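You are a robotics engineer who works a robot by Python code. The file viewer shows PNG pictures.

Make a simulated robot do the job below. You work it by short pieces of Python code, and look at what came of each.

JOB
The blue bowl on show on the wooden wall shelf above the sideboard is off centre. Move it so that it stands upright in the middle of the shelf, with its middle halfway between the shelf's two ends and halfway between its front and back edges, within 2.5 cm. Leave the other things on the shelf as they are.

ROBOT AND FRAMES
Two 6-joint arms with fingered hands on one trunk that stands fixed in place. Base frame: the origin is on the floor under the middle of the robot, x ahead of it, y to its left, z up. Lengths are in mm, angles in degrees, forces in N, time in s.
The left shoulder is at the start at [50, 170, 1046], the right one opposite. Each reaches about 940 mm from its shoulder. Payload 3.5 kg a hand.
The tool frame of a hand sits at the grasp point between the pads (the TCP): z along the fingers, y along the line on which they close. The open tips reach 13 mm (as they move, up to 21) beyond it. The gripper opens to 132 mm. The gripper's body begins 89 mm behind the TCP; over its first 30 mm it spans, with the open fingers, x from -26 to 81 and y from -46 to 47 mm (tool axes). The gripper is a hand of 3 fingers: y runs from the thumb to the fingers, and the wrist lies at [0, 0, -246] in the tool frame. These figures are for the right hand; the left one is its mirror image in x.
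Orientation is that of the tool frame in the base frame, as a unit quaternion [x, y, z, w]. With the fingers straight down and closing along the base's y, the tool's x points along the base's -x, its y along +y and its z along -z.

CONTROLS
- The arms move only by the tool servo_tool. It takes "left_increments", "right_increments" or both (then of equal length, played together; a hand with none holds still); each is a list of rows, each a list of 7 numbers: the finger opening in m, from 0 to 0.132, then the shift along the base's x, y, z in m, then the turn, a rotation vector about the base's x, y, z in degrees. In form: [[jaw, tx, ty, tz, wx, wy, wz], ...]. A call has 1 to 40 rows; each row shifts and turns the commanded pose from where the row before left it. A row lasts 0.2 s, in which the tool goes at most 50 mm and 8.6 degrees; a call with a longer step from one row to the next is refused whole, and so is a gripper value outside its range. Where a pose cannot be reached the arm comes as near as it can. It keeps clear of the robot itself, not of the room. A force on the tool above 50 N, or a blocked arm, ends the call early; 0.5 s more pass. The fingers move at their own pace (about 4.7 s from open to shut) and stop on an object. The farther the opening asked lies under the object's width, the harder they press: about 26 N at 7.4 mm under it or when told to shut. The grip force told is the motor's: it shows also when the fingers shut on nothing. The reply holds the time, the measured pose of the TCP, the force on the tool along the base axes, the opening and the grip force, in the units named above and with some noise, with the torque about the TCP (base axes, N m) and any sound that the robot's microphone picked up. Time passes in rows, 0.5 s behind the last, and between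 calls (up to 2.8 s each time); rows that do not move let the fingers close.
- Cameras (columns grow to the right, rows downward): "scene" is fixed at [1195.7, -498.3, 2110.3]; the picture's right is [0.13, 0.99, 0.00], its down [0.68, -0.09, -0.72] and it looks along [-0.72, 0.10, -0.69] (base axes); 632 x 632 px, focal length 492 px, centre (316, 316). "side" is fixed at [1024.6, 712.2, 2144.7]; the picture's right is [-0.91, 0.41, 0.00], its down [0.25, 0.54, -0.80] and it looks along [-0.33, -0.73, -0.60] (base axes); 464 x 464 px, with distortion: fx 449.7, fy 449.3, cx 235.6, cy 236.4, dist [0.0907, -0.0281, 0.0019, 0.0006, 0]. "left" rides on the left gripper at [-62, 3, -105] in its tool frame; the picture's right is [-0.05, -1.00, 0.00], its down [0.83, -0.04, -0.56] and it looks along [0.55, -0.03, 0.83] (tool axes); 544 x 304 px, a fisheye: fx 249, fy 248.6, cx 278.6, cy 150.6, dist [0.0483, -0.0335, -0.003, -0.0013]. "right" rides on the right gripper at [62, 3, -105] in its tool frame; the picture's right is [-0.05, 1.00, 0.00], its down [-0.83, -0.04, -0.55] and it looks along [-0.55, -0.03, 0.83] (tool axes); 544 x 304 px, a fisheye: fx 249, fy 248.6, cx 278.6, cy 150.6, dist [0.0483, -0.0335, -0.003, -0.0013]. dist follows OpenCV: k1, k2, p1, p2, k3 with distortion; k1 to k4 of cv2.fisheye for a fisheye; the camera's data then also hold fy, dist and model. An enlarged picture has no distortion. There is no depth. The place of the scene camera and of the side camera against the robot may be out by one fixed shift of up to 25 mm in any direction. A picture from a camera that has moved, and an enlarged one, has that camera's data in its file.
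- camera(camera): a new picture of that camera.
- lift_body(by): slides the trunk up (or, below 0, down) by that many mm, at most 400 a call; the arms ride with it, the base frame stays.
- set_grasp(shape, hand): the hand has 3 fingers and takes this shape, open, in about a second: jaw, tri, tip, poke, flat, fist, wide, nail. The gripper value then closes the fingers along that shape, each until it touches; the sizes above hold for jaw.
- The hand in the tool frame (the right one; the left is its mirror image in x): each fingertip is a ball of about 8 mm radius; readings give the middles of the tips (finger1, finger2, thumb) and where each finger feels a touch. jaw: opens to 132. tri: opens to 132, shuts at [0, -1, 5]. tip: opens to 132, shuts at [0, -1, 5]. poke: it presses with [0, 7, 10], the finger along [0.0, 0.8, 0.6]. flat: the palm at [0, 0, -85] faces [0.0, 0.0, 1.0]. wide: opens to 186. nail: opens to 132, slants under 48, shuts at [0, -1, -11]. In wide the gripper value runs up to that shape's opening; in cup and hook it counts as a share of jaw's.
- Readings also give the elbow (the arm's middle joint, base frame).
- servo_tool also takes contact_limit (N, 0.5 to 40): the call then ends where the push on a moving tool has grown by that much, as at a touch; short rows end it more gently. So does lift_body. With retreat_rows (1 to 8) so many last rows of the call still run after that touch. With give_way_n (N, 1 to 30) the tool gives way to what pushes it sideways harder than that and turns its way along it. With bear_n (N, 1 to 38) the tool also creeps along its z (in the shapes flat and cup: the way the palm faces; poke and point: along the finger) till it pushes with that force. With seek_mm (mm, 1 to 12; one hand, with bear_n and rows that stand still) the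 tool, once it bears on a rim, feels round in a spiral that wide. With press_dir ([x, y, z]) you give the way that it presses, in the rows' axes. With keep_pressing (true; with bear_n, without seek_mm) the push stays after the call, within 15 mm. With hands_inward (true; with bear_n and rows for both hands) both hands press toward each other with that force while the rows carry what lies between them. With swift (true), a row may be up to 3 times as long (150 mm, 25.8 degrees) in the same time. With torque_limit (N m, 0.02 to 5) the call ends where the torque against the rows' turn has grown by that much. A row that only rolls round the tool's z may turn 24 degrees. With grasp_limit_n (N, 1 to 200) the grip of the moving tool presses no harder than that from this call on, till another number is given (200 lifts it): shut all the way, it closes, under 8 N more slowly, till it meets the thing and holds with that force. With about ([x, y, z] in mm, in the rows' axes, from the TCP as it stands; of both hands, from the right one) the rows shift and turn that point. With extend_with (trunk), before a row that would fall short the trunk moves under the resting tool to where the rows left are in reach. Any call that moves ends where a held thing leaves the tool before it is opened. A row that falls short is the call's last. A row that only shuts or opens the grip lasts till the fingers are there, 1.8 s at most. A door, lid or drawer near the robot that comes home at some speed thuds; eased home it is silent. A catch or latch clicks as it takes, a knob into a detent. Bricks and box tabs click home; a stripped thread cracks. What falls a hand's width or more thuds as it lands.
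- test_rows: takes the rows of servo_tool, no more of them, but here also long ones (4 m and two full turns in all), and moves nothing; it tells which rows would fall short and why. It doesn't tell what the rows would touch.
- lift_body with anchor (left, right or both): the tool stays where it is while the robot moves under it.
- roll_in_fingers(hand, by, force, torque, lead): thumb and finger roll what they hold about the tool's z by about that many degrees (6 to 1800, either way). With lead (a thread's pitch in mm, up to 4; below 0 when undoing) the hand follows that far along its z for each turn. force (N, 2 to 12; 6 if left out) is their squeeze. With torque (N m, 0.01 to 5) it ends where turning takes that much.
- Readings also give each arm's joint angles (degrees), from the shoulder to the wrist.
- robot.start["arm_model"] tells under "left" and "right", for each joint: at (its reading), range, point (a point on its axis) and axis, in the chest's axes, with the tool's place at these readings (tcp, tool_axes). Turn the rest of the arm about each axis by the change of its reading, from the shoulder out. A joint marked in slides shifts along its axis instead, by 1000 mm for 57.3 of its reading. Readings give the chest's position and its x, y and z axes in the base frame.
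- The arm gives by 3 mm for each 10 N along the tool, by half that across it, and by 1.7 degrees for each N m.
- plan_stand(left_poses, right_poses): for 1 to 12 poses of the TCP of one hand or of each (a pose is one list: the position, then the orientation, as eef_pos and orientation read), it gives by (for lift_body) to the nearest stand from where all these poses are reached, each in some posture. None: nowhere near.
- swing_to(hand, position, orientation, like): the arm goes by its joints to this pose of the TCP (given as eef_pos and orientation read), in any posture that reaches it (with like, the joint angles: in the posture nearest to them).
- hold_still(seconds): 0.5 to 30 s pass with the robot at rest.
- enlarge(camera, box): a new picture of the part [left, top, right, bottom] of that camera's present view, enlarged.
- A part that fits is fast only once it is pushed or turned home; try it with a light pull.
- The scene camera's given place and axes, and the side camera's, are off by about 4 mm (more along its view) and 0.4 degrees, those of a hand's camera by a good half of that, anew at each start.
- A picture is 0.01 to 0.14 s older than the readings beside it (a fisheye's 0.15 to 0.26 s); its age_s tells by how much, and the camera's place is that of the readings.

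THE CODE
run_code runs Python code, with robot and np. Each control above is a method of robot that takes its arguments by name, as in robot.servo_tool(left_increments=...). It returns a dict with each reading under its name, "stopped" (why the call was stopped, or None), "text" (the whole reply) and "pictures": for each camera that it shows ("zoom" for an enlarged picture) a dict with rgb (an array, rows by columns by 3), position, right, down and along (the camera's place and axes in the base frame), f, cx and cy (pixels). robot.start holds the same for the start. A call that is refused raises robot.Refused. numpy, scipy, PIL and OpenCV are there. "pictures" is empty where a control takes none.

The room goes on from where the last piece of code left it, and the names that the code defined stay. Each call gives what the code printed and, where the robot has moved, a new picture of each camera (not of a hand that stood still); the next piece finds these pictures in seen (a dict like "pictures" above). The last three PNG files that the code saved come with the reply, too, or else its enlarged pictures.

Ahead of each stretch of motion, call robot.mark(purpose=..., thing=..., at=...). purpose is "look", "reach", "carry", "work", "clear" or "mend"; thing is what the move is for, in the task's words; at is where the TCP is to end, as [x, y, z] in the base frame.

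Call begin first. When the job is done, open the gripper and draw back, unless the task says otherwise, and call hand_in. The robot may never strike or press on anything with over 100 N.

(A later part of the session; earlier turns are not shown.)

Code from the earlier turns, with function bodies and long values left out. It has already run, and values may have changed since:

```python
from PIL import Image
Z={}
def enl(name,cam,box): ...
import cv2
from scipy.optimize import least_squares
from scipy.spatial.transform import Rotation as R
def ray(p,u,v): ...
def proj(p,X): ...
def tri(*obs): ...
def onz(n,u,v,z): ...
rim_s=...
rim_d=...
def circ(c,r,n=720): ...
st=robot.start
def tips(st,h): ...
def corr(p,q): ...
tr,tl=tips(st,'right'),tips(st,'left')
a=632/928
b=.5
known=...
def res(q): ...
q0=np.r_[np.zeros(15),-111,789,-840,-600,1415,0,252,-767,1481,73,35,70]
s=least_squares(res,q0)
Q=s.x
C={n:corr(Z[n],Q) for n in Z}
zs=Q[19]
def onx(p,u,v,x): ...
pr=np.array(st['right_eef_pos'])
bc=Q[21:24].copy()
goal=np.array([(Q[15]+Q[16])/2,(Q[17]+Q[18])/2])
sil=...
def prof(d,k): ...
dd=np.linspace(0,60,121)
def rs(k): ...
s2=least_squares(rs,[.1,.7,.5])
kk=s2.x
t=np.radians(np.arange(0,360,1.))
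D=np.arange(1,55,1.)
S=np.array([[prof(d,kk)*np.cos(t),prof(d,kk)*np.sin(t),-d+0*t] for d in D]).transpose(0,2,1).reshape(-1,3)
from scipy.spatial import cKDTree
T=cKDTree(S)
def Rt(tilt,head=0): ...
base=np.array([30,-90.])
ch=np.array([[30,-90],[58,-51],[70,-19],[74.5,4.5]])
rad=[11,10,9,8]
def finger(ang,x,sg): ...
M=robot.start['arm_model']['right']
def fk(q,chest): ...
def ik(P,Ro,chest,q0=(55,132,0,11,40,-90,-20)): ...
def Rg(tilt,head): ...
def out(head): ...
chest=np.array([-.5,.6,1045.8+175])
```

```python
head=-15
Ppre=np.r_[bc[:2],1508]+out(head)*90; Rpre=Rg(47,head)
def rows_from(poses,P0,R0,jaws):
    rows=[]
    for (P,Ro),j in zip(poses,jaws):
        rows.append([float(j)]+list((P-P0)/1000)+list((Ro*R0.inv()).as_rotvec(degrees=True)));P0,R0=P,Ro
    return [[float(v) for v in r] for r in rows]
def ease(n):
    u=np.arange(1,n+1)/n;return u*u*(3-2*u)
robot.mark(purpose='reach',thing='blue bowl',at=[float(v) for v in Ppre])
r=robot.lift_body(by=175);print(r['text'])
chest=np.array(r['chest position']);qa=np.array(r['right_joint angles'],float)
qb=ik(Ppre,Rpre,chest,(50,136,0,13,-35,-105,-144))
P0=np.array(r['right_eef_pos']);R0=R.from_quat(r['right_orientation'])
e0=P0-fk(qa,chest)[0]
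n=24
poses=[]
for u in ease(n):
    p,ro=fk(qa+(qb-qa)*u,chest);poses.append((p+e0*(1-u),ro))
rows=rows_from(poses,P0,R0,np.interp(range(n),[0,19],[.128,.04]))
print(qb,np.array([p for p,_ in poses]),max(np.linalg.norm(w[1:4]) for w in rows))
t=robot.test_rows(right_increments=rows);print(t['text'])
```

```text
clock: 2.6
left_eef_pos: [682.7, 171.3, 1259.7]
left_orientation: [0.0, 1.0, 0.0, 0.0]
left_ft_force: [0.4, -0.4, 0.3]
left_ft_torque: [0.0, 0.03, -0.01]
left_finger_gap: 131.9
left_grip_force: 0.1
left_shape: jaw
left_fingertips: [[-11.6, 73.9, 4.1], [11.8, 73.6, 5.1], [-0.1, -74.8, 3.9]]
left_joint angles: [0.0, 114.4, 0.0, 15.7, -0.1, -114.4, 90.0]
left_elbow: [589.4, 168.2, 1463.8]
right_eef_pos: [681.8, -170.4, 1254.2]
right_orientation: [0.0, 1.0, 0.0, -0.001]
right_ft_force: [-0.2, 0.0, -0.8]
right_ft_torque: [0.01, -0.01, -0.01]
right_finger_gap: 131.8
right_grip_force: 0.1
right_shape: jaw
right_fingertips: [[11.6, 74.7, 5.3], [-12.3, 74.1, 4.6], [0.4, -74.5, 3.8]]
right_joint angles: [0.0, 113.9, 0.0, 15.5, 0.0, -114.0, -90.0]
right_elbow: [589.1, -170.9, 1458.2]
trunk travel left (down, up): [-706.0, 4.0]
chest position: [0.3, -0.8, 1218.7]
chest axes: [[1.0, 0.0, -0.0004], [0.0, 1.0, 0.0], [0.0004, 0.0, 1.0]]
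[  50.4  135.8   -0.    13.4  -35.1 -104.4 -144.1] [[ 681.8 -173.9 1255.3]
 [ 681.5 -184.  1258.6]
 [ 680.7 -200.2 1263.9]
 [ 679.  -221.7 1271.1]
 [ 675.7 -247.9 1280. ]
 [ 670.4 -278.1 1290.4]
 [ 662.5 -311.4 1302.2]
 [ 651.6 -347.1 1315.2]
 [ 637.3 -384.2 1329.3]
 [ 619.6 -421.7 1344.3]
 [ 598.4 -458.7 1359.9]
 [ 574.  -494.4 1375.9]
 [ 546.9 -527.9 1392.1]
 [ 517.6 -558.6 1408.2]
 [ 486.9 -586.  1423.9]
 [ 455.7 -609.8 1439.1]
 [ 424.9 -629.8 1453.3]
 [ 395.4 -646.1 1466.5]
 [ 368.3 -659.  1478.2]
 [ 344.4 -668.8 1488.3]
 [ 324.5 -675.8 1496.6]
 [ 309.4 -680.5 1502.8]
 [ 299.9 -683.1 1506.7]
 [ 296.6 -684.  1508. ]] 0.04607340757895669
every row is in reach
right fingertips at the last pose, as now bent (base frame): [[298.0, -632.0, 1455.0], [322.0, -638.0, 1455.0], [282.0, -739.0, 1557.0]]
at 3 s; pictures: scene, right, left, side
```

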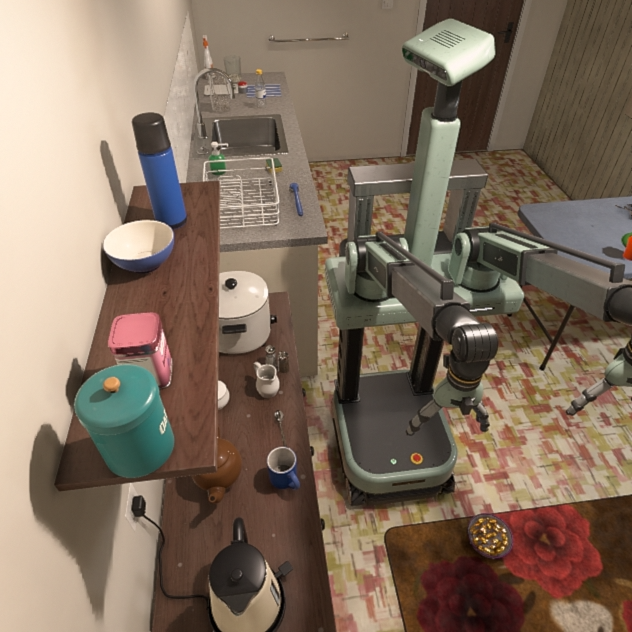

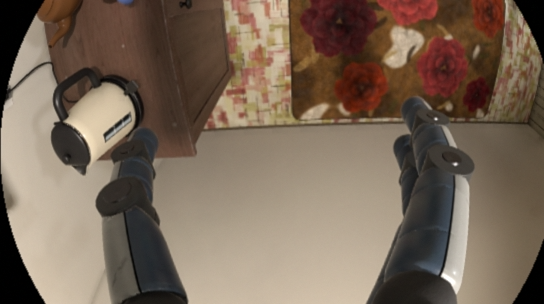

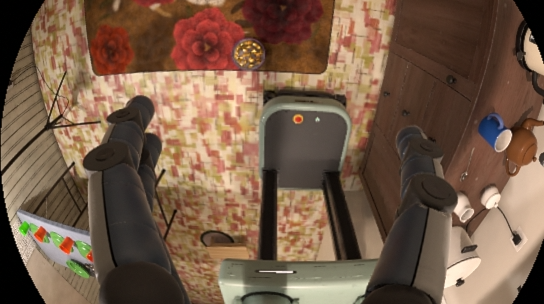

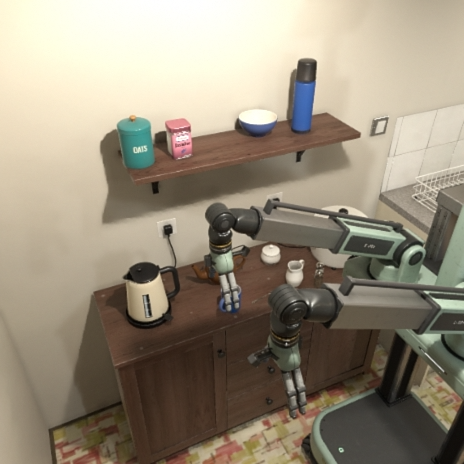

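```python
n=26;poses=[];qs=[]
for u in ease(n):
    w=np.full(7,u);w[1]=1-(1-u)**2.0
    q=qa+(qb-qa)*w;qs.append(q);p,ro=fk(q,chest);poses.append((p+e0*(1-u),ro))
jaws=np.interp(range(n),[0,17],[.126,.04])
rows=rows_from(poses,P0,R0,jaws)
def boxd(X,lo,hi): return np.linalg.norm(np.maximum(0,np.maximum(np.array(lo)-X,X-np.array(hi))),axis=1).min()
for i,(p,ro) in enumerate(poses):
    h=jaws[max(0,i-3)]*500+17
    X=p+ro.apply([[x,y,z] for x in(-22,22) for y in(-h,h) for z in(20,-20)]+[[x,y,z] for x in(-50,81) for y in(-50,50) for z in(-89,-140)])
    print(p,round(boxd(X,[-94,-846,1385],[802,-608,1412])),round(boxd(X,[560,-790,1412],[810,-660,1580])))
print(max(np.linalg.norm(w[1:4]) for w in rows))
print(robot.test_rows(right_increments=rows)['text'])
```

```text
[ 681.7 -173.4 1256.2] 371 429
[ 681.3 -182.1 1262. ] 361 418
[ 680.4 -195.9 1271.1] 345 402
[ 678.4 -214.5 1283.1] 324 381
[ 675.  -237.1 1297.4] 301 358
[ 669.6 -263.3 1313.4] 275 331
[ 661.9 -292.3 1330.7] 247 302
[ 651.6 -323.5 1348.7] 216 272
[ 638.4 -356.1 1366.9] 182 238
[ 622.3 -389.5 1384.8] 150 203
[ 603.3 -422.8 1402.1] 119 171
[ 581.8 -455.4 1418.5] 89 140
[ 558.  -486.9 1433.6] 66 111
[ 532.5 -516.6 1447.2] 50 85
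[ 505.7 -544.2 1459.4] 51 71
[ 478.2 -569.4 1470. ] 62 77
[ 450.7 -592.1 1479. ] 50 97
[ 423.8 -612.1 1486.5] 37 115
[ 398.  -629.5 1492.6] 37 130
[ 374.  -644.3 1497.4] 43 148
[ 352.3 -656.6 1501.1] 49 165
[ 333.5 -666.5 1503.9] 51 175
[ 318.  -674.2 1505.8] 54 184
[ 306.4 -679.6 1507. ] 55 192
[ 299.2 -682.9 1507.8] 56 197
[ 296.6 -684.  1508. ] 56 198
0.04239167902899328
every row is in reach
right fingertips at the last pose, as now bent (base frame): [[299.0, -631.0, 1455.0], [322.0, -638.0, 1455.0], [282.0, -739.0, 1557.0]]
at 3 s; pictures: scene, side
```

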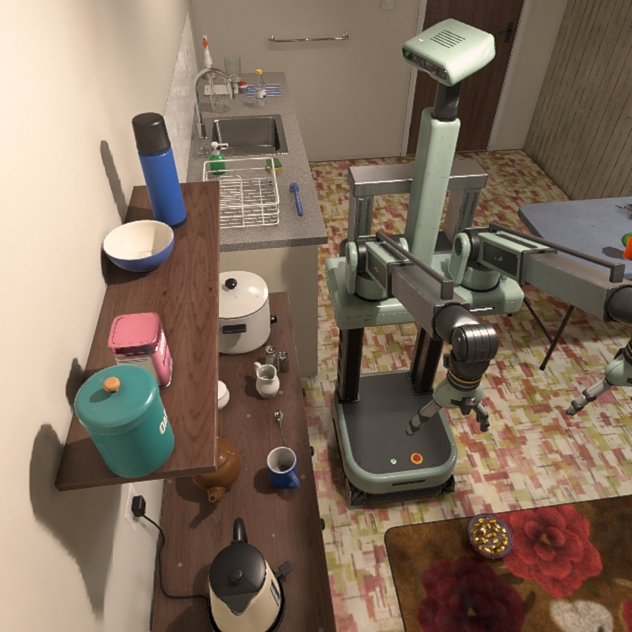

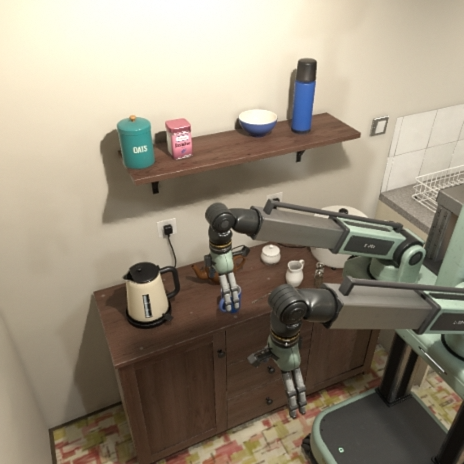

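```python
robot.mark(purpose='reach',thing='blue bowl',at=[float(v) for v in Ppre])
r=robot.servo_tool(right_increments=rows)
def show(r):
    print('stopped',r['stopped']);print('\n'.join(l for l in r['text'].split('\n') if not l.startswith('left')))
show(r)
enl('p1','scene',[95,165,235,305]);enl('p2','side',[220,70,310,160])
def overlay(n,r,c=None):
    p=corr(Z[n],Q);im=cv2.resize(Z[n]['rgb'],(928,928),interpolation=cv2.INTER_CUBIC);k=928/Z[n]['rgb'].shape[0]
    for X in tips(r,'right'):
        u,v=proj(p,X)[0]*k;cv2.circle(im,(int(u),int(v)),int(k*8*p['f']/((X-p['position'])@p['along'])),(0,255,255),1)
    if c is not None:
        for u,v in proj(p,circ(c,74.1,60))*k:cv2.circle(im,(int(u),int(v)),2,(255,0,0),-1)
    Image.fromarray(im).save(n+'.png')
overlay('p1',r,bc);overlay('p2',r,bc)
ph=robot.camera(camera='right')['pictures']['right']
im=cv2.resize(ph['rgb'],None,fx=2,fy=2,interpolation=cv2.INTER_CUBIC)
for u,v in proj(ph,circ(bc,74.1,60))*2:cv2.circle(im,(int(u),int(v)),2,(255,0,0),-1)
Image.fromarray(im).save('p3.png')
```

```text
stopped None
clock: 9.0
right_eef_pos: [296.8, -682.7, 1508.7]
right_orientation: [0.12, 0.922, -0.364, -0.047]
right_ft_force: [-0.3, -1.1, 0.5]
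right_ft_torque: [0.01, -0.01, 0.01]
right_finger_gap: 40.3
right_grip_force: 0.0
right_shape: jaw
right_fingertips: [[11.9, 28.1, 5.0], [-12.1, 28.0, 5.2], [-0.1, -28.3, 4.0]]
right_joint angles: [50.3, 135.9, 0.0, 13.3, -34.9, -104.4, -144.1]
right_elbow: [298.9, -465.4, 1617.1]
right joints allow a turn about the tool's z of: [310.0, -20.0]
trunk travel left (down, up): [-706.0, 4.0]
chest position: [0.0, -1.3, 1218.7]
chest axes: [[1.0, 0.0, 0.0], [0.0, 1.0, 0.0004], [0.0, -0.0004, 1.0]]
p1 (632, 632, 3) {'position': array([1195.7, -498.3, 2110.3]), 'right': array([0.1, 1. , 0. ]), 'down': array([ 0.7, -0.1, -0.7]), 'along': array([-0.7,  0.1, -0.7]), 'f': 2219.7, 'cx': 997.7, 'cy': 681.7, 'age_s': 0.05}
p2 (464, 464, 3) {'position': array([1024.6,  712.2, 2144.7]), 'right': array([-0.9,  0.4,  0. ]), 'down': array([ 0.2,  0.5, -0.8]), 'along': array([-0.3, -0.7, -0.6]), 'f': 2328.0, 'cx': 80.5, 'cy': 856.0, 'age_s': 0.075}
at 9 s; pictures: scene, right, side, p1.png, p2.png, p3.png
```

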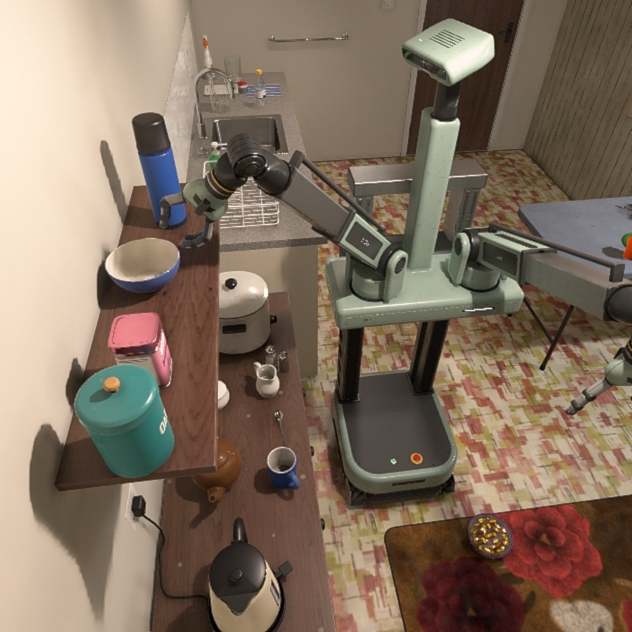

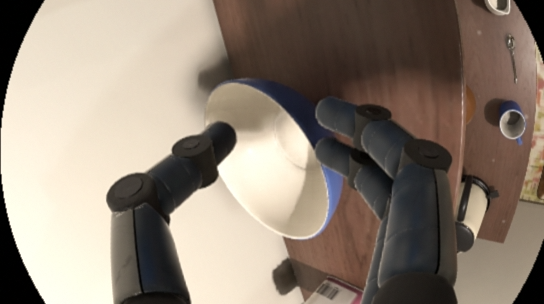

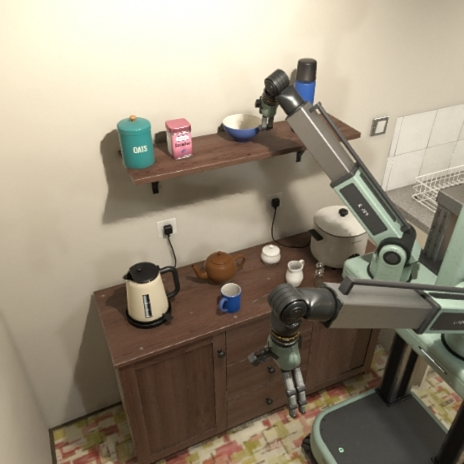

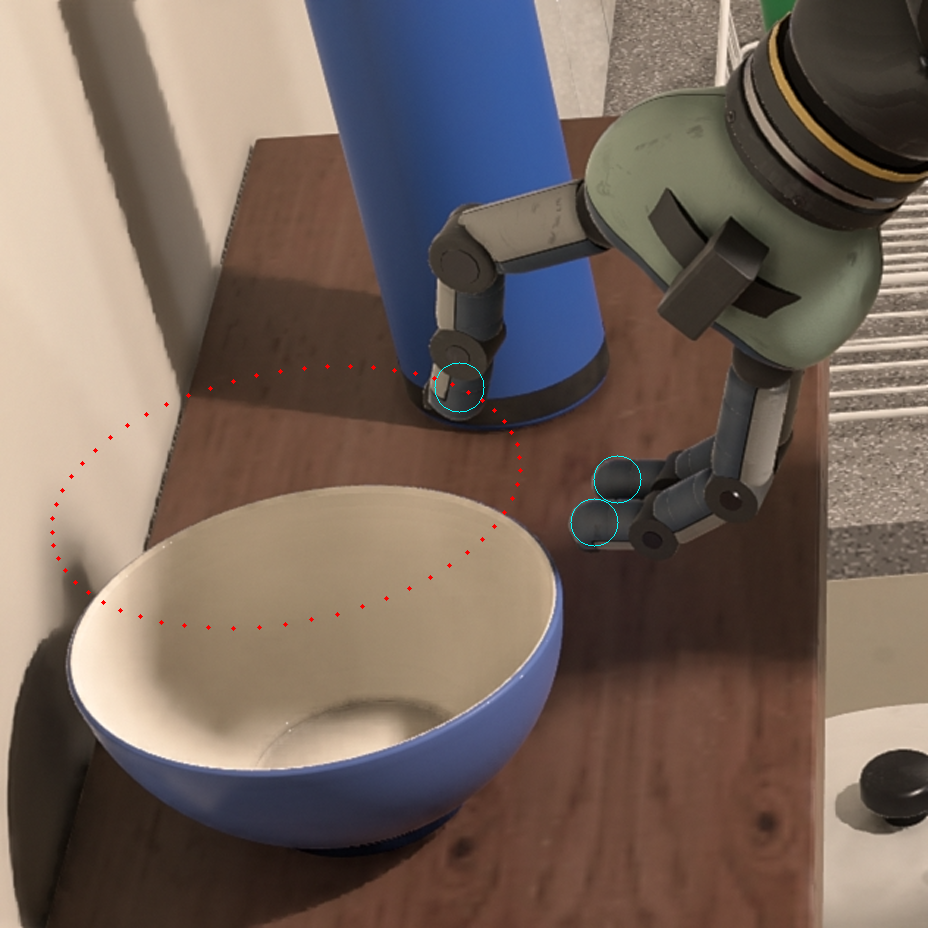

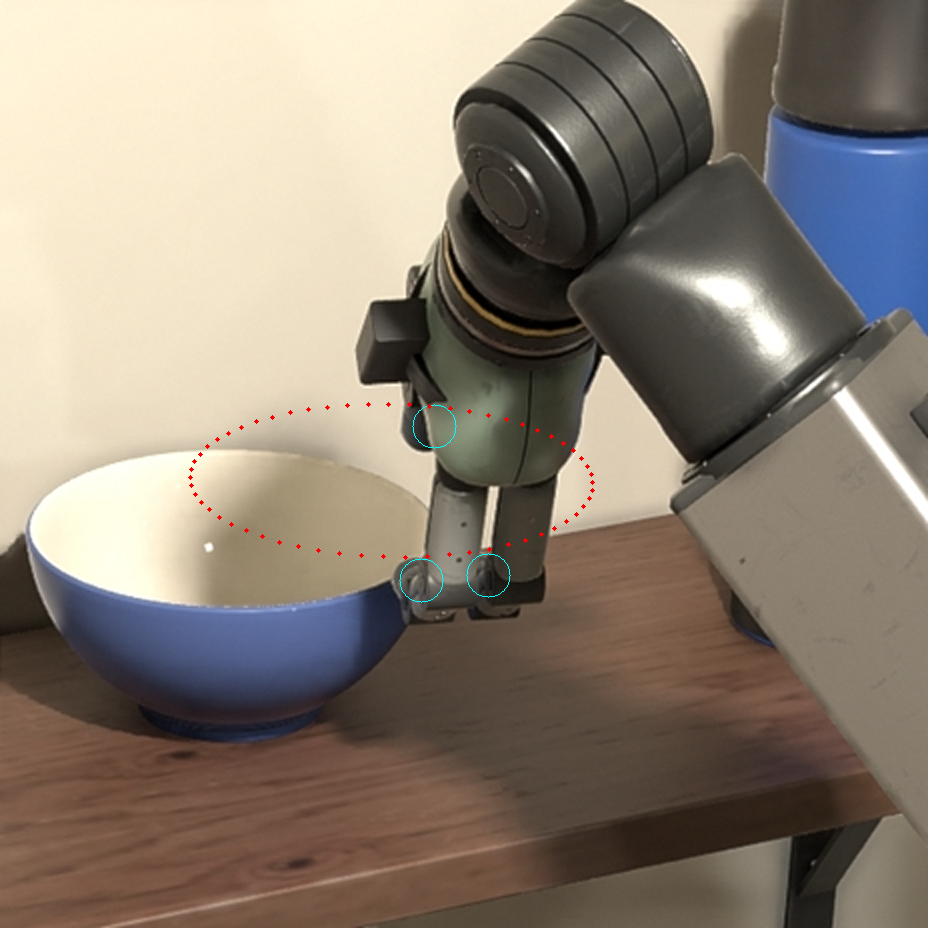

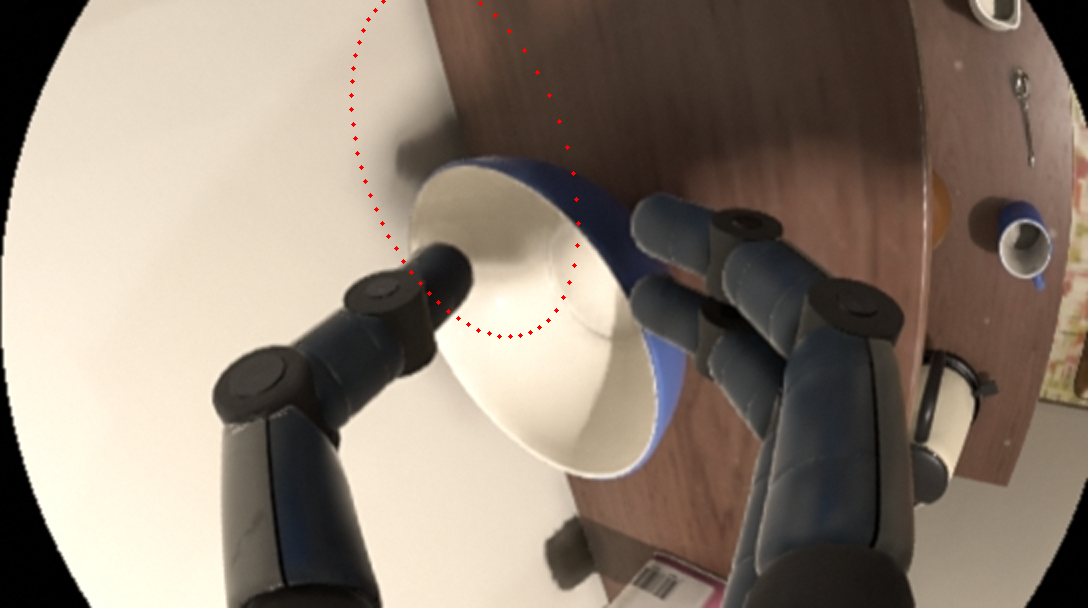

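```python
def fitrim(obs,c0):
    def f(q):
        o_=[]
        for p,k,pts in obs:
            for u,v in pts:
                o,d=ray(p,u/k,v/k);X=o+d*(q[2]-o[2])/d[2];o_.append(np.hypot(*(X[:2]-q[:2]))-74.1)
        return o_
    s=least_squares(f,c0);return s.x,round(float(np.std(s.fun)),2)
o1=(corr(Z['p1'],Q),928/632,[(68,665),(90,604),(150,550),(250,502),(365,485),(460,495),(530,532),(558,595),(535,660),(470,711),(370,754),(250,771),(150,754),(90,715)])
o2=(corr(Z['p2'],Q),2,[(27,530),(50,490),(110,463),(215,449),(320,461),(400,487),(380,585),(320,601),(250,607),(150,600),(80,581),(42,557)])
o3=(ph,2,[(411,225),(425,185),(470,163),(530,187),(580,235),(620,288),(650,355),(658,420),(640,465),(600,478),(550,465),(500,428),(460,378)])
for o in([o1],[o2],[o3],[o1,o2],[o1,o2,o3]):print(fitrim(o,[345,-750,1480]))
print('goal',goal)
bc2=fitrim([o1,o2,o3],[345,-750,1480])[0]
enl('p4','scene',[95,185,235,325]);enl('p5','side',[200,80,290,170])
overlay('p4',r,bc2);overlay('p5',r,bc2)
ph=robot.camera(camera='right')['pictures']['right']
print('front edge',[onz(ph,u/2,v/2,zs) for u,v in((917,50),(924,150),(925,280),(918,400))],'back',[onz(ph,u/2,v/2,zs) for u,v in((428,10),(452,100),(575,500))])
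# finger joints in tool frame
Pn=np.array(r['right_eef_pos']);Rn=R.from_quat(r['right_orientation'])
for nm,u,v,x in(('th mid',459,268,-11),('th dist',454,354,-10),('f mid',732,500,-22),('f dist',653,539,-21)):
    o,d=ray(o1[0],u*632/928,v*632/928);o=Rn.inv().apply(o-Pn);d=Rn.inv().apply(d);print(nm,o+d*(x-o[0])/d[0])
```

```text
(array([ 341.3, -754.9, 1476.4]), 0.46)
(array([ 339.4, -770.9, 1472.2]), 0.9)
(array([ 346.5, -755.6, 1479.6]), 0.73)
(array([ 346.7, -753.5, 1480. ]), 0.83)
(array([ 346.4, -754.3, 1479.8]), 0.95)
goal [ 353.8 -726.6]
p4 (632, 632, 3) {'position': array([1195.7, -498.3, 2110.3]), 'right': array([0.1, 1. , 0. ]), 'down': array([ 0.7, -0.1, -0.7]), 'along': array([-0.7,  0.1, -0.7]), 'f': 2219.7, 'cx': 997.7, 'cy': 591.4, 'age_s': 0.05}
p5 (464, 464, 3) {'position': array([1024.6,  712.2, 2144.7]), 'right': array([-0.9,  0.4,  0. ]), 'down': array([ 0.2,  0.5, -0.8]), 'along': array([-0.3, -0.7, -0.6]), 'f': 2323.8, 'cx': 183.7, 'cy': 804.3, 'age_s': 0.075}
front edge [array([ 258.1, -608.6, 1411.7]), array([ 289.5, -609.6, 1411.7]), array([ 334.2, -609. , 1411.7]), array([ 384.8, -606.2, 1411.7])] back [array([ 185.9, -846. , 1411.7]), array([ 242.4, -846.9, 1411.7]), array([ 562.3, -846.6, 1411.7])]
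th mid [-11.  -52.4 -43.2]
th dist [-10.  -37.2 -14.1]
f mid [-22.   51.9 -44.7]
f dist [-21.   43.2 -11.6]
at 9 s; pictures: p4.png, p5.png
```

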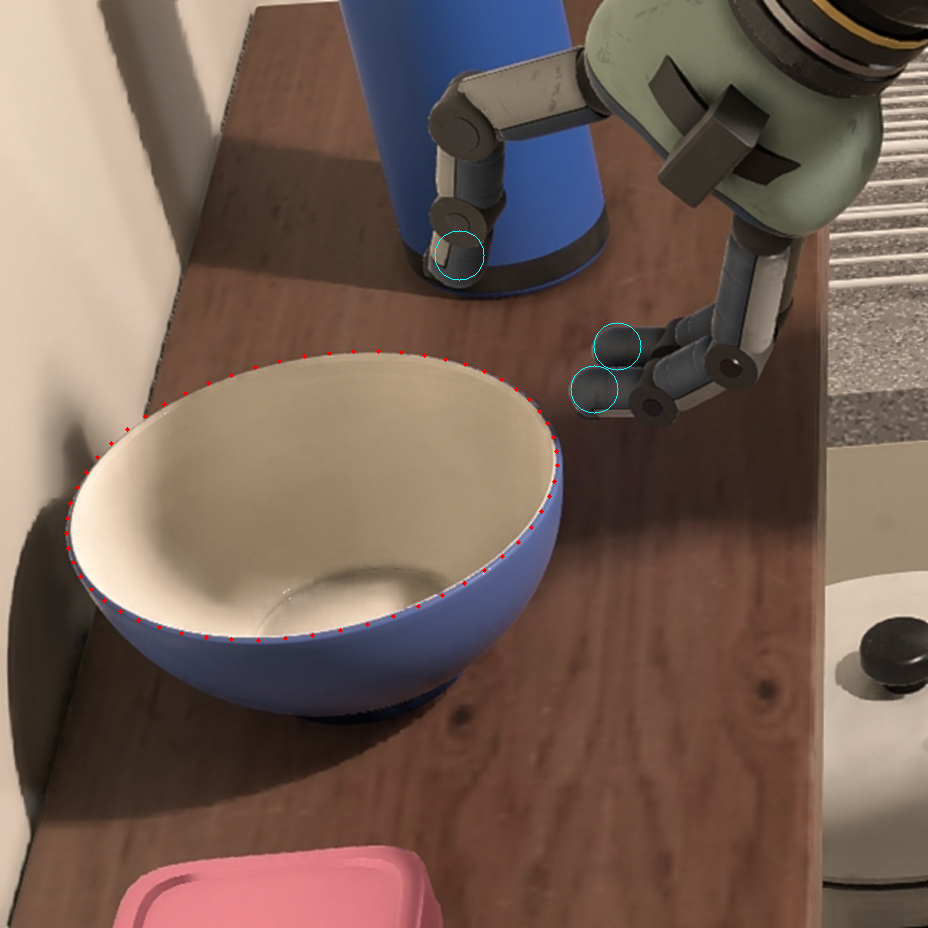

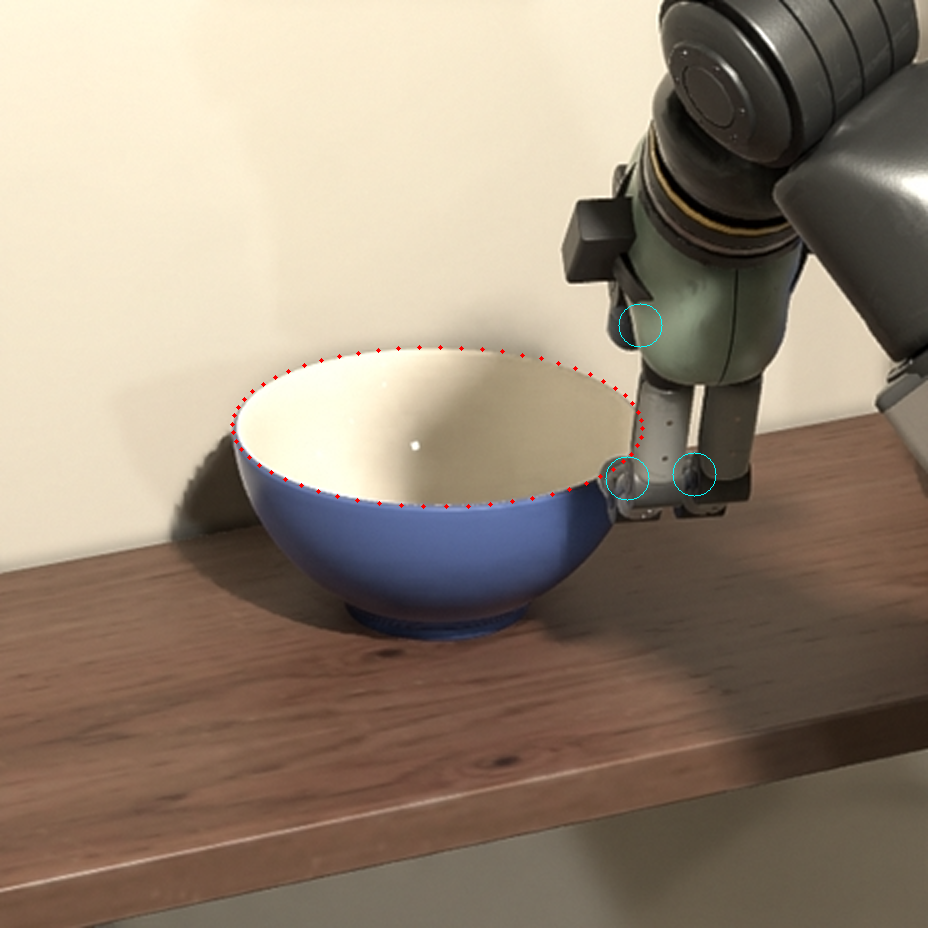

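```python
from scipy.spatial.transform import Slerp
def bez(pts,u):
    pts=[np.array(p,float) for p in pts]
    while len(pts)>1: pts=[a_*(1-u)+b_*u for a_,b_ in zip(pts,pts[1:])]
    return pts[0]
Rgr=Rg(49,head);Pg=np.r_[bc2[:2],1457.5]+out(head)*69.3
P0=np.array(r['right_eef_pos']);R0=R.from_quat(r['right_orientation'])
ctrl=[P0,P0+[35,18,2],np.r_[bc2[:2],1512]+out(head)*88,Pg]
sl=Slerp([0,1],R.concatenate([R0,Rgr]))
poses=[(bez(ctrl,u),sl(u)) for u in ease(13)]
ch40=np.array([[30,-90],[52,-44],[40,-13],[28,5.]]);uu=np.linspace(0,3,31)
H=np.vstack([np.stack([x+0*uu,sg*np.interp(uu,range(4),ch40[:,0]),np.interp(uu,range(4),ch40[:,1])],1) for x,sg in((0,-1),(12,1),(-12,1))])
cl=[(round(T.query(p+ro.apply(H)-bc2)[0].min()-9),round((p+ro.apply(H))[:,2].min()-9-zs)) for p,ro in poses];print(cl)
rows=rows_from(poses,P0,R0,[.04]*13)
t=robot.test_rows(right_increments=rows);print(t['text'])
if min(min(c) for c in cl)>=8 and 'every row is in reach' in t['text']:
    robot.mark(purpose='reach',thing='blue bowl',at=[float(v) for v in Pg])
    r=robot.servo_tool(right_increments=rows);show(r)
    enl('p4','scene',[95,185,235,325]);enl('p5','side',[200,80,290,170]);overlay('p4',r,bc2);overlay('p5',r,bc2)
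```

```text
[(10, 65), (11, 66), (12, 66), (13, 66), (14, 65), (15, 63), (15, 59), (15, 52), (15, 44), (15, 34), (15, 24), (16, 17), (17, 15)]
every row is in reach
right fingertips at the last pose, as now bent (base frame): [[358.0, -668.0, 1436.0], [381.0, -674.0, 1436.0], [358.0, -712.0, 1474.0]]
stopped None
clock: 12.1
right_eef_pos: [365.0, -689.0, 1458.3]
right_orientation: [0.122, 0.928, -0.348, -0.043]
right_ft_force: [0.2, -0.2, 0.0]
right_ft_torque: [-0.01, 0.02, 0.02]
right_finger_gap: 40.3
right_grip_force: 0.0
right_shape: jaw
right_fingertips: [[11.9, 28.1, 5.0], [-12.1, 28.0, 5.2], [-0.1, -28.3, 4.0]]
right_joint angles: [45.5, 129.9, 0.0, 13.8, -35.4, -103.1, -137.0]
right_elbow: [353.8, -476.1, 1582.0]
right joints allow a turn about the tool's z of: [310.0, -30.0]
trunk travel left (down, up): [-706.0, 4.0]
chest position: [-0.8, -0.4, 1220.2]
chest axes: [[1.0, 0.0, -0.0001], [0.0, 1.0, 0.0005], [0.0001, -0.0005, 1.0]]
p4 (632, 632, 3) {'position': array([1195.7, -498.3, 2110.3]), 'right': array([0.1, 1. , 0. ]), 'down': array([ 0.7, -0.1, -0.7]), 'along': array([-0.7,  0.1, -0.7]), 'f': 2219.7, 'cx': 997.7, 'cy': 591.4, 'age_s': 0.089}
p5 (464, 464, 3) {'position': array([1024.6,  712.2, 2144.7]), 'right': array([-0.9,  0.4,  0. ]), 'down': array([ 0.2,  0.5, -0.8]), 'along': array([-0.3, -0.7, -0.6]), 'f': 2323.8, 'cx': 183.7, 'cy': 804.3, 'age_s': 0.047}
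at 12 s; pictures: scene, right, side, p4.png, p5.png
```

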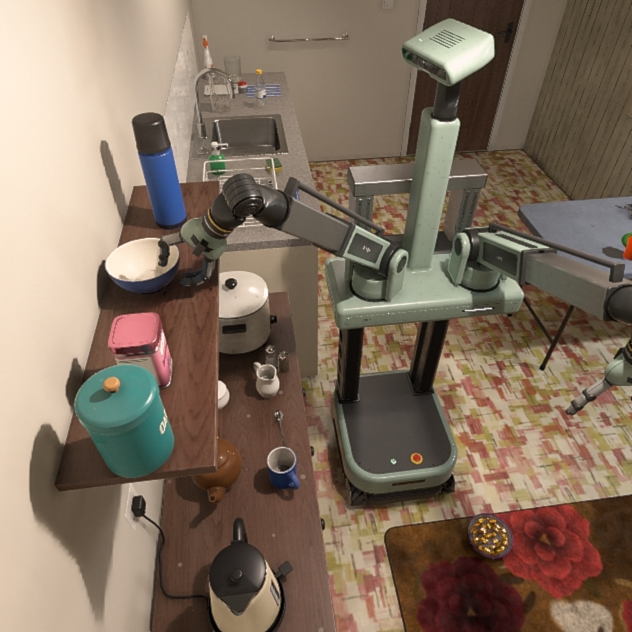

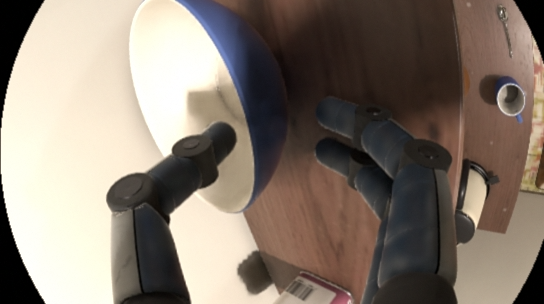

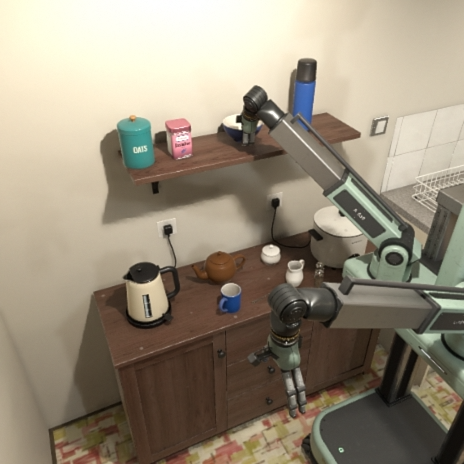

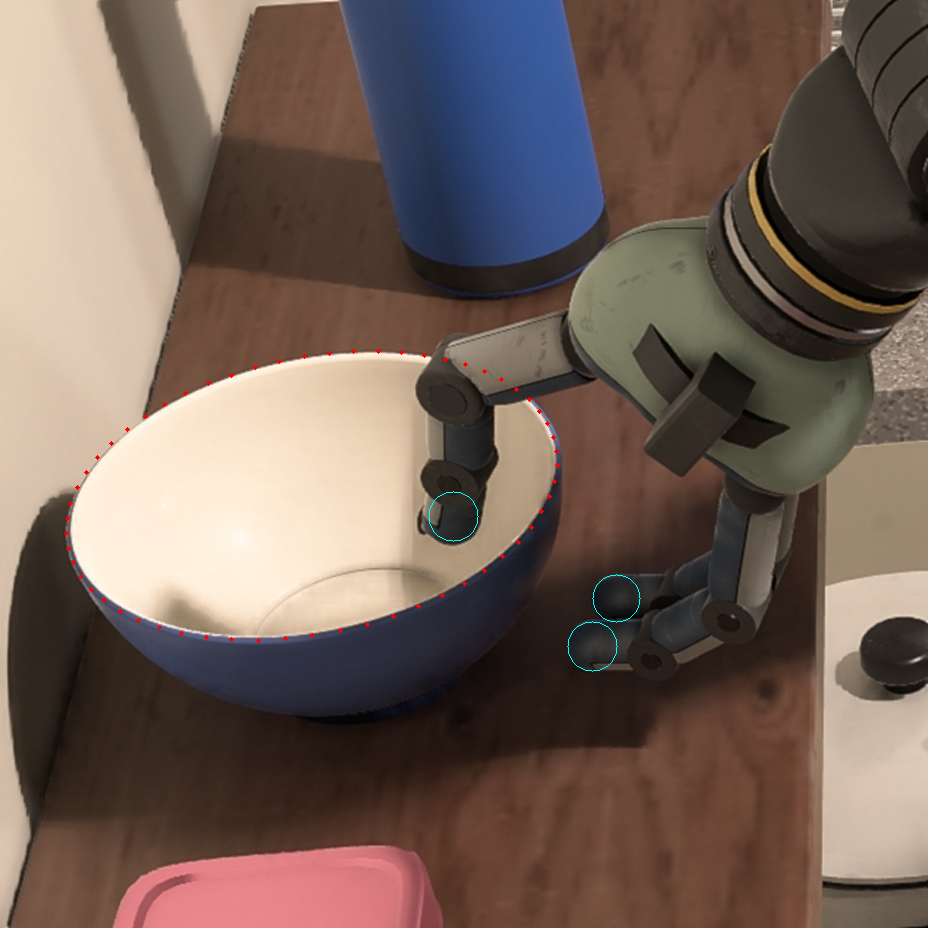

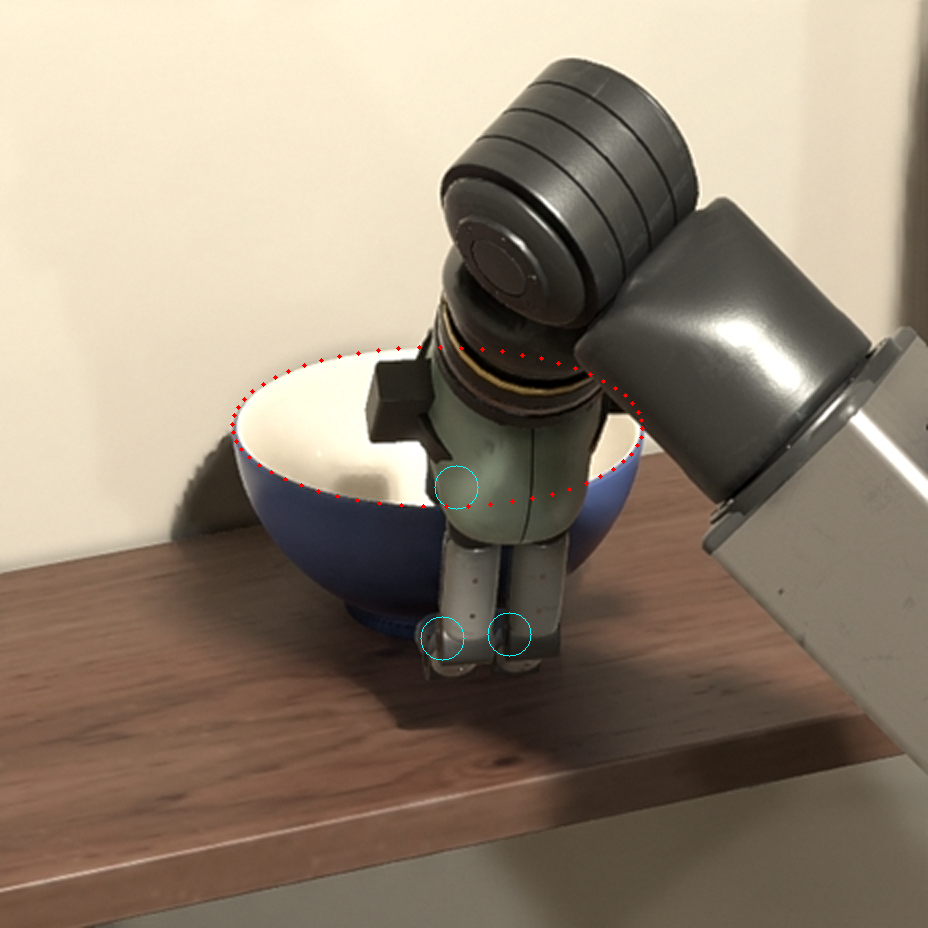

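```python
robot.mark(purpose='reach',thing='blue bowl',at=[float(v) for v in Pg])
r=robot.servo_tool(right_increments=[[0,0,0,0,0,0,0]]*2);show(r)
enl('p4','scene',[95,185,235,325]);enl('p5','side',[200,80,290,170]);overlay('p4',r,bc2);overlay('p5',r,bc2)
```

```text
stopped None
clock: 14.9
right_eef_pos: [365.9, -688.8, 1458.0]
right_orientation: [0.123, 0.929, -0.347, -0.043]
right_ft_force: [-0.6, -0.1, 0.1]
right_mean force: [-0.45, -0.29, 0.25]
right_ft_torque: [0.07, 0.0, -0.05]
right_finger_gap: 5.3
right_grip_force: 26.0
right_shape: jaw
right_fingertips: [[11.6, 10.5, 4.7], [-11.8, 9.7, 4.2], [-0.6, -7.0, 3.0]]
right_touch: [[11.7, 4.8, 3.7], [-11.6, 6.5, 0.9], [0.4, -1.5, 0.0]]
right_joint angles: [45.5, 129.9, 0.0, 13.8, -35.4, -103.1, -137.0]
right_elbow: [353.8, -476.1, 1582.0]
right joints allow a turn about the tool's z of: [310.0, -30.0]
trunk travel left (down, up): [-706.0, 4.0]
chest position: [-0.8, -0.6, 1220.2]
chest axes: [[1.0, 0.0, -0.0001], [0.0, 1.0, 0.0006], [0.0001, -0.0006, 1.0]]
p4 (632, 632, 3) {'position': array([1195.7, -498.3, 2110.3]), 'right': array([0.1, 1. , 0. ]), 'down': array([ 0.7, -0.1, -0.7]), 'along': array([-0.7,  0.1, -0.7]), 'f': 2219.7, 'cx': 997.7, 'cy': 591.4, 'age_s': 0.062}
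p5 (464, 464, 3) {'position': array([1024.6,  712.2, 2144.7]), 'right': array([-0.9,  0.4,  0. ]), 'down': array([ 0.2,  0.5, -0.8]), 'along': array([-0.3, -0.7, -0.6]), 'f': 2323.8, 'cx': 183.7, 'cy': 804.3, 'age_s': 0.086}
at 15 s; pictures: scene, right, side, p4.png, p5.png
```

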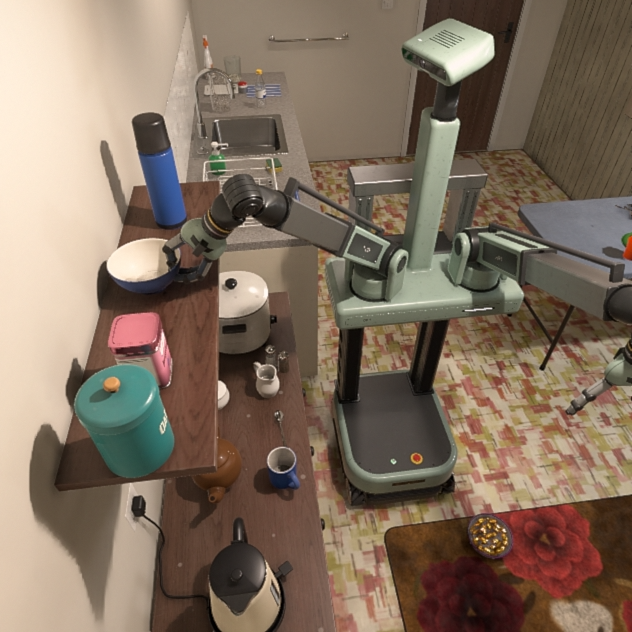

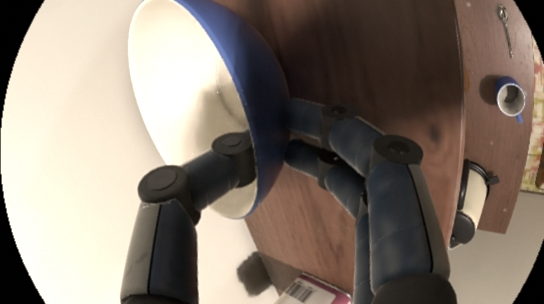

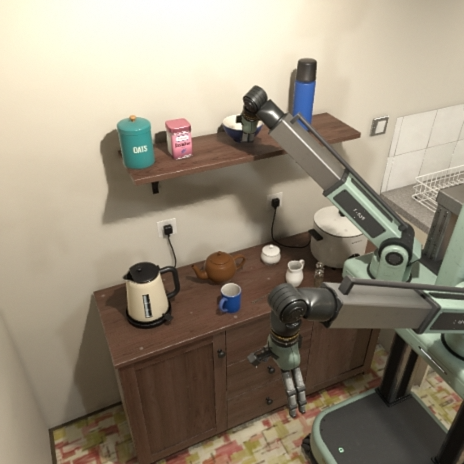

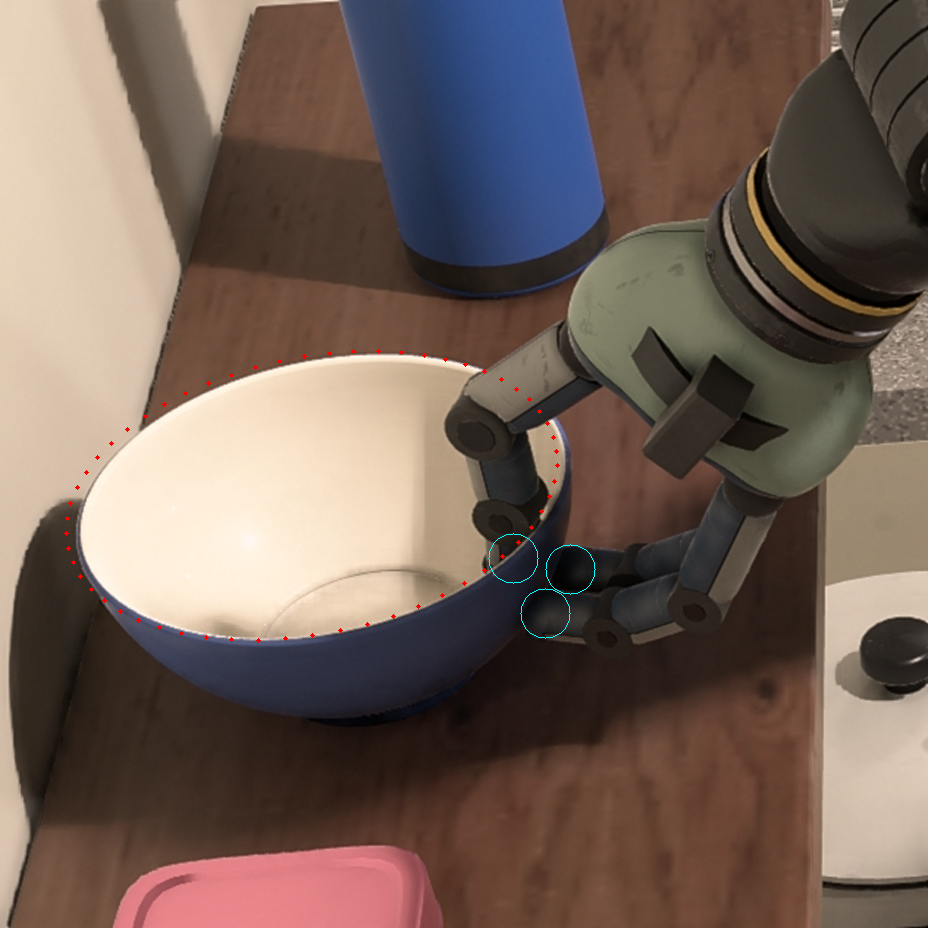

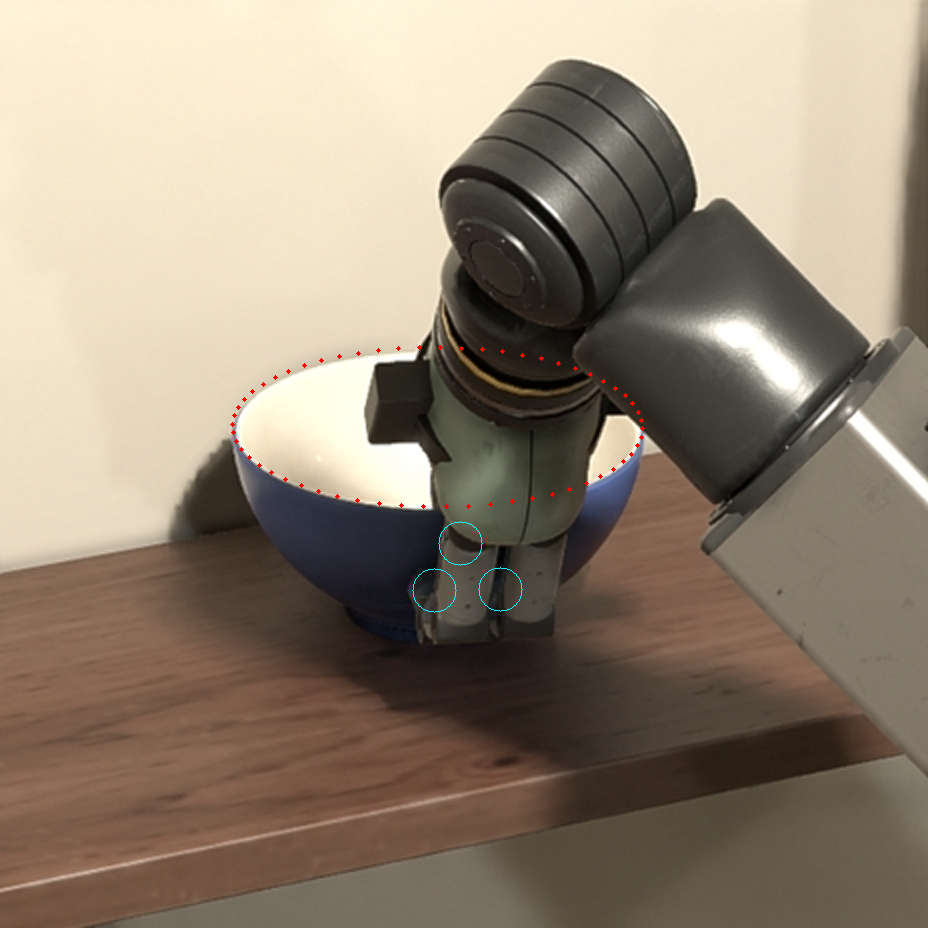

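```python
bc3=bc2+[.9,3,0];dv=np.r_[goal-bc3[:2],0]
P0=np.array(r['right_eef_pos']);R0=R.from_quat(r['right_orientation'])
ctrl=[P0,P0+[0,0,18],P0+dv*.7+[0,0,22],P0+dv+[0,0,14]]
rows=rows_from([(bez(ctrl,u),R0) for u in ease(8)],P0,R0,[0]*8)
robot.mark(purpose='carry',thing='blue bowl',at=[float(v) for v in P0+dv])
r=robot.servo_tool(right_increments=rows);show(r)
gc=np.r_[goal,bc2[2]+14]
enl('p4','scene',[95,185,235,325]);enl('p5','side',[200,80,290,170]);overlay('p4',r,gc);overlay('p5',r,gc)
```

```text
stopped None
clock: 17.0
right_eef_pos: [371.3, -663.1, 1473.2]
right_orientation: [0.123, 0.929, -0.345, -0.043]
right_ft_force: [-0.5, 0.0, -3.8]
right_ft_torque: [0.19, -0.08, -0.02]
right_finger_gap: 5.3
right_grip_force: 25.6
right_shape: jaw
right_fingertips: [[11.6, 10.5, 4.7], [-11.8, 9.7, 4.2], [-0.6, -7.0, 3.0]]
right_touch: [[11.6, 5.9, 4.2], [-10.3, 6.2, 2.9], [0.2, -2.1, 0.1]]
right_joint angles: [43.0, 131.7, 0.0, 13.8, -36.6, -105.8, -136.4]
right_elbow: [357.4, -453.1, 1594.1]
right joints allow a turn about the tool's z of: [300.0, -30.0]
trunk travel left (down, up): [-706.0, 4.0]
chest position: [-0.6, -0.6, 1220.2]
chest axes: [[1.0, 0.0, -0.0002], [0.0, 1.0, 0.0007], [0.0002, -0.0007, 1.0]]
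p4 (632, 632, 3) {'position': array([1195.7, -498.3, 2110.3]), 'right': array([0.1, 1. , 0. ]), 'down': array([ 0.7, -0.1, -0.7]), 'along': array([-0.7,  0.1, -0.7]), 'f': 2219.7, 'cx': 997.7, 'cy': 591.4, 'age_s': 0.087}
p5 (464, 464, 3) {'position': array([1024.6,  712.2, 2144.7]), 'right': array([-0.9,  0.4,  0. ]), 'down': array([ 0.2,  0.5, -0.8]), 'along': array([-0.3, -0.7, -0.6]), 'f': 2323.8, 'cx': 183.7, 'cy': 804.3, 'age_s': 0.045}
at 17 s; pictures: scene, right, side, p4.png, p5.png
```

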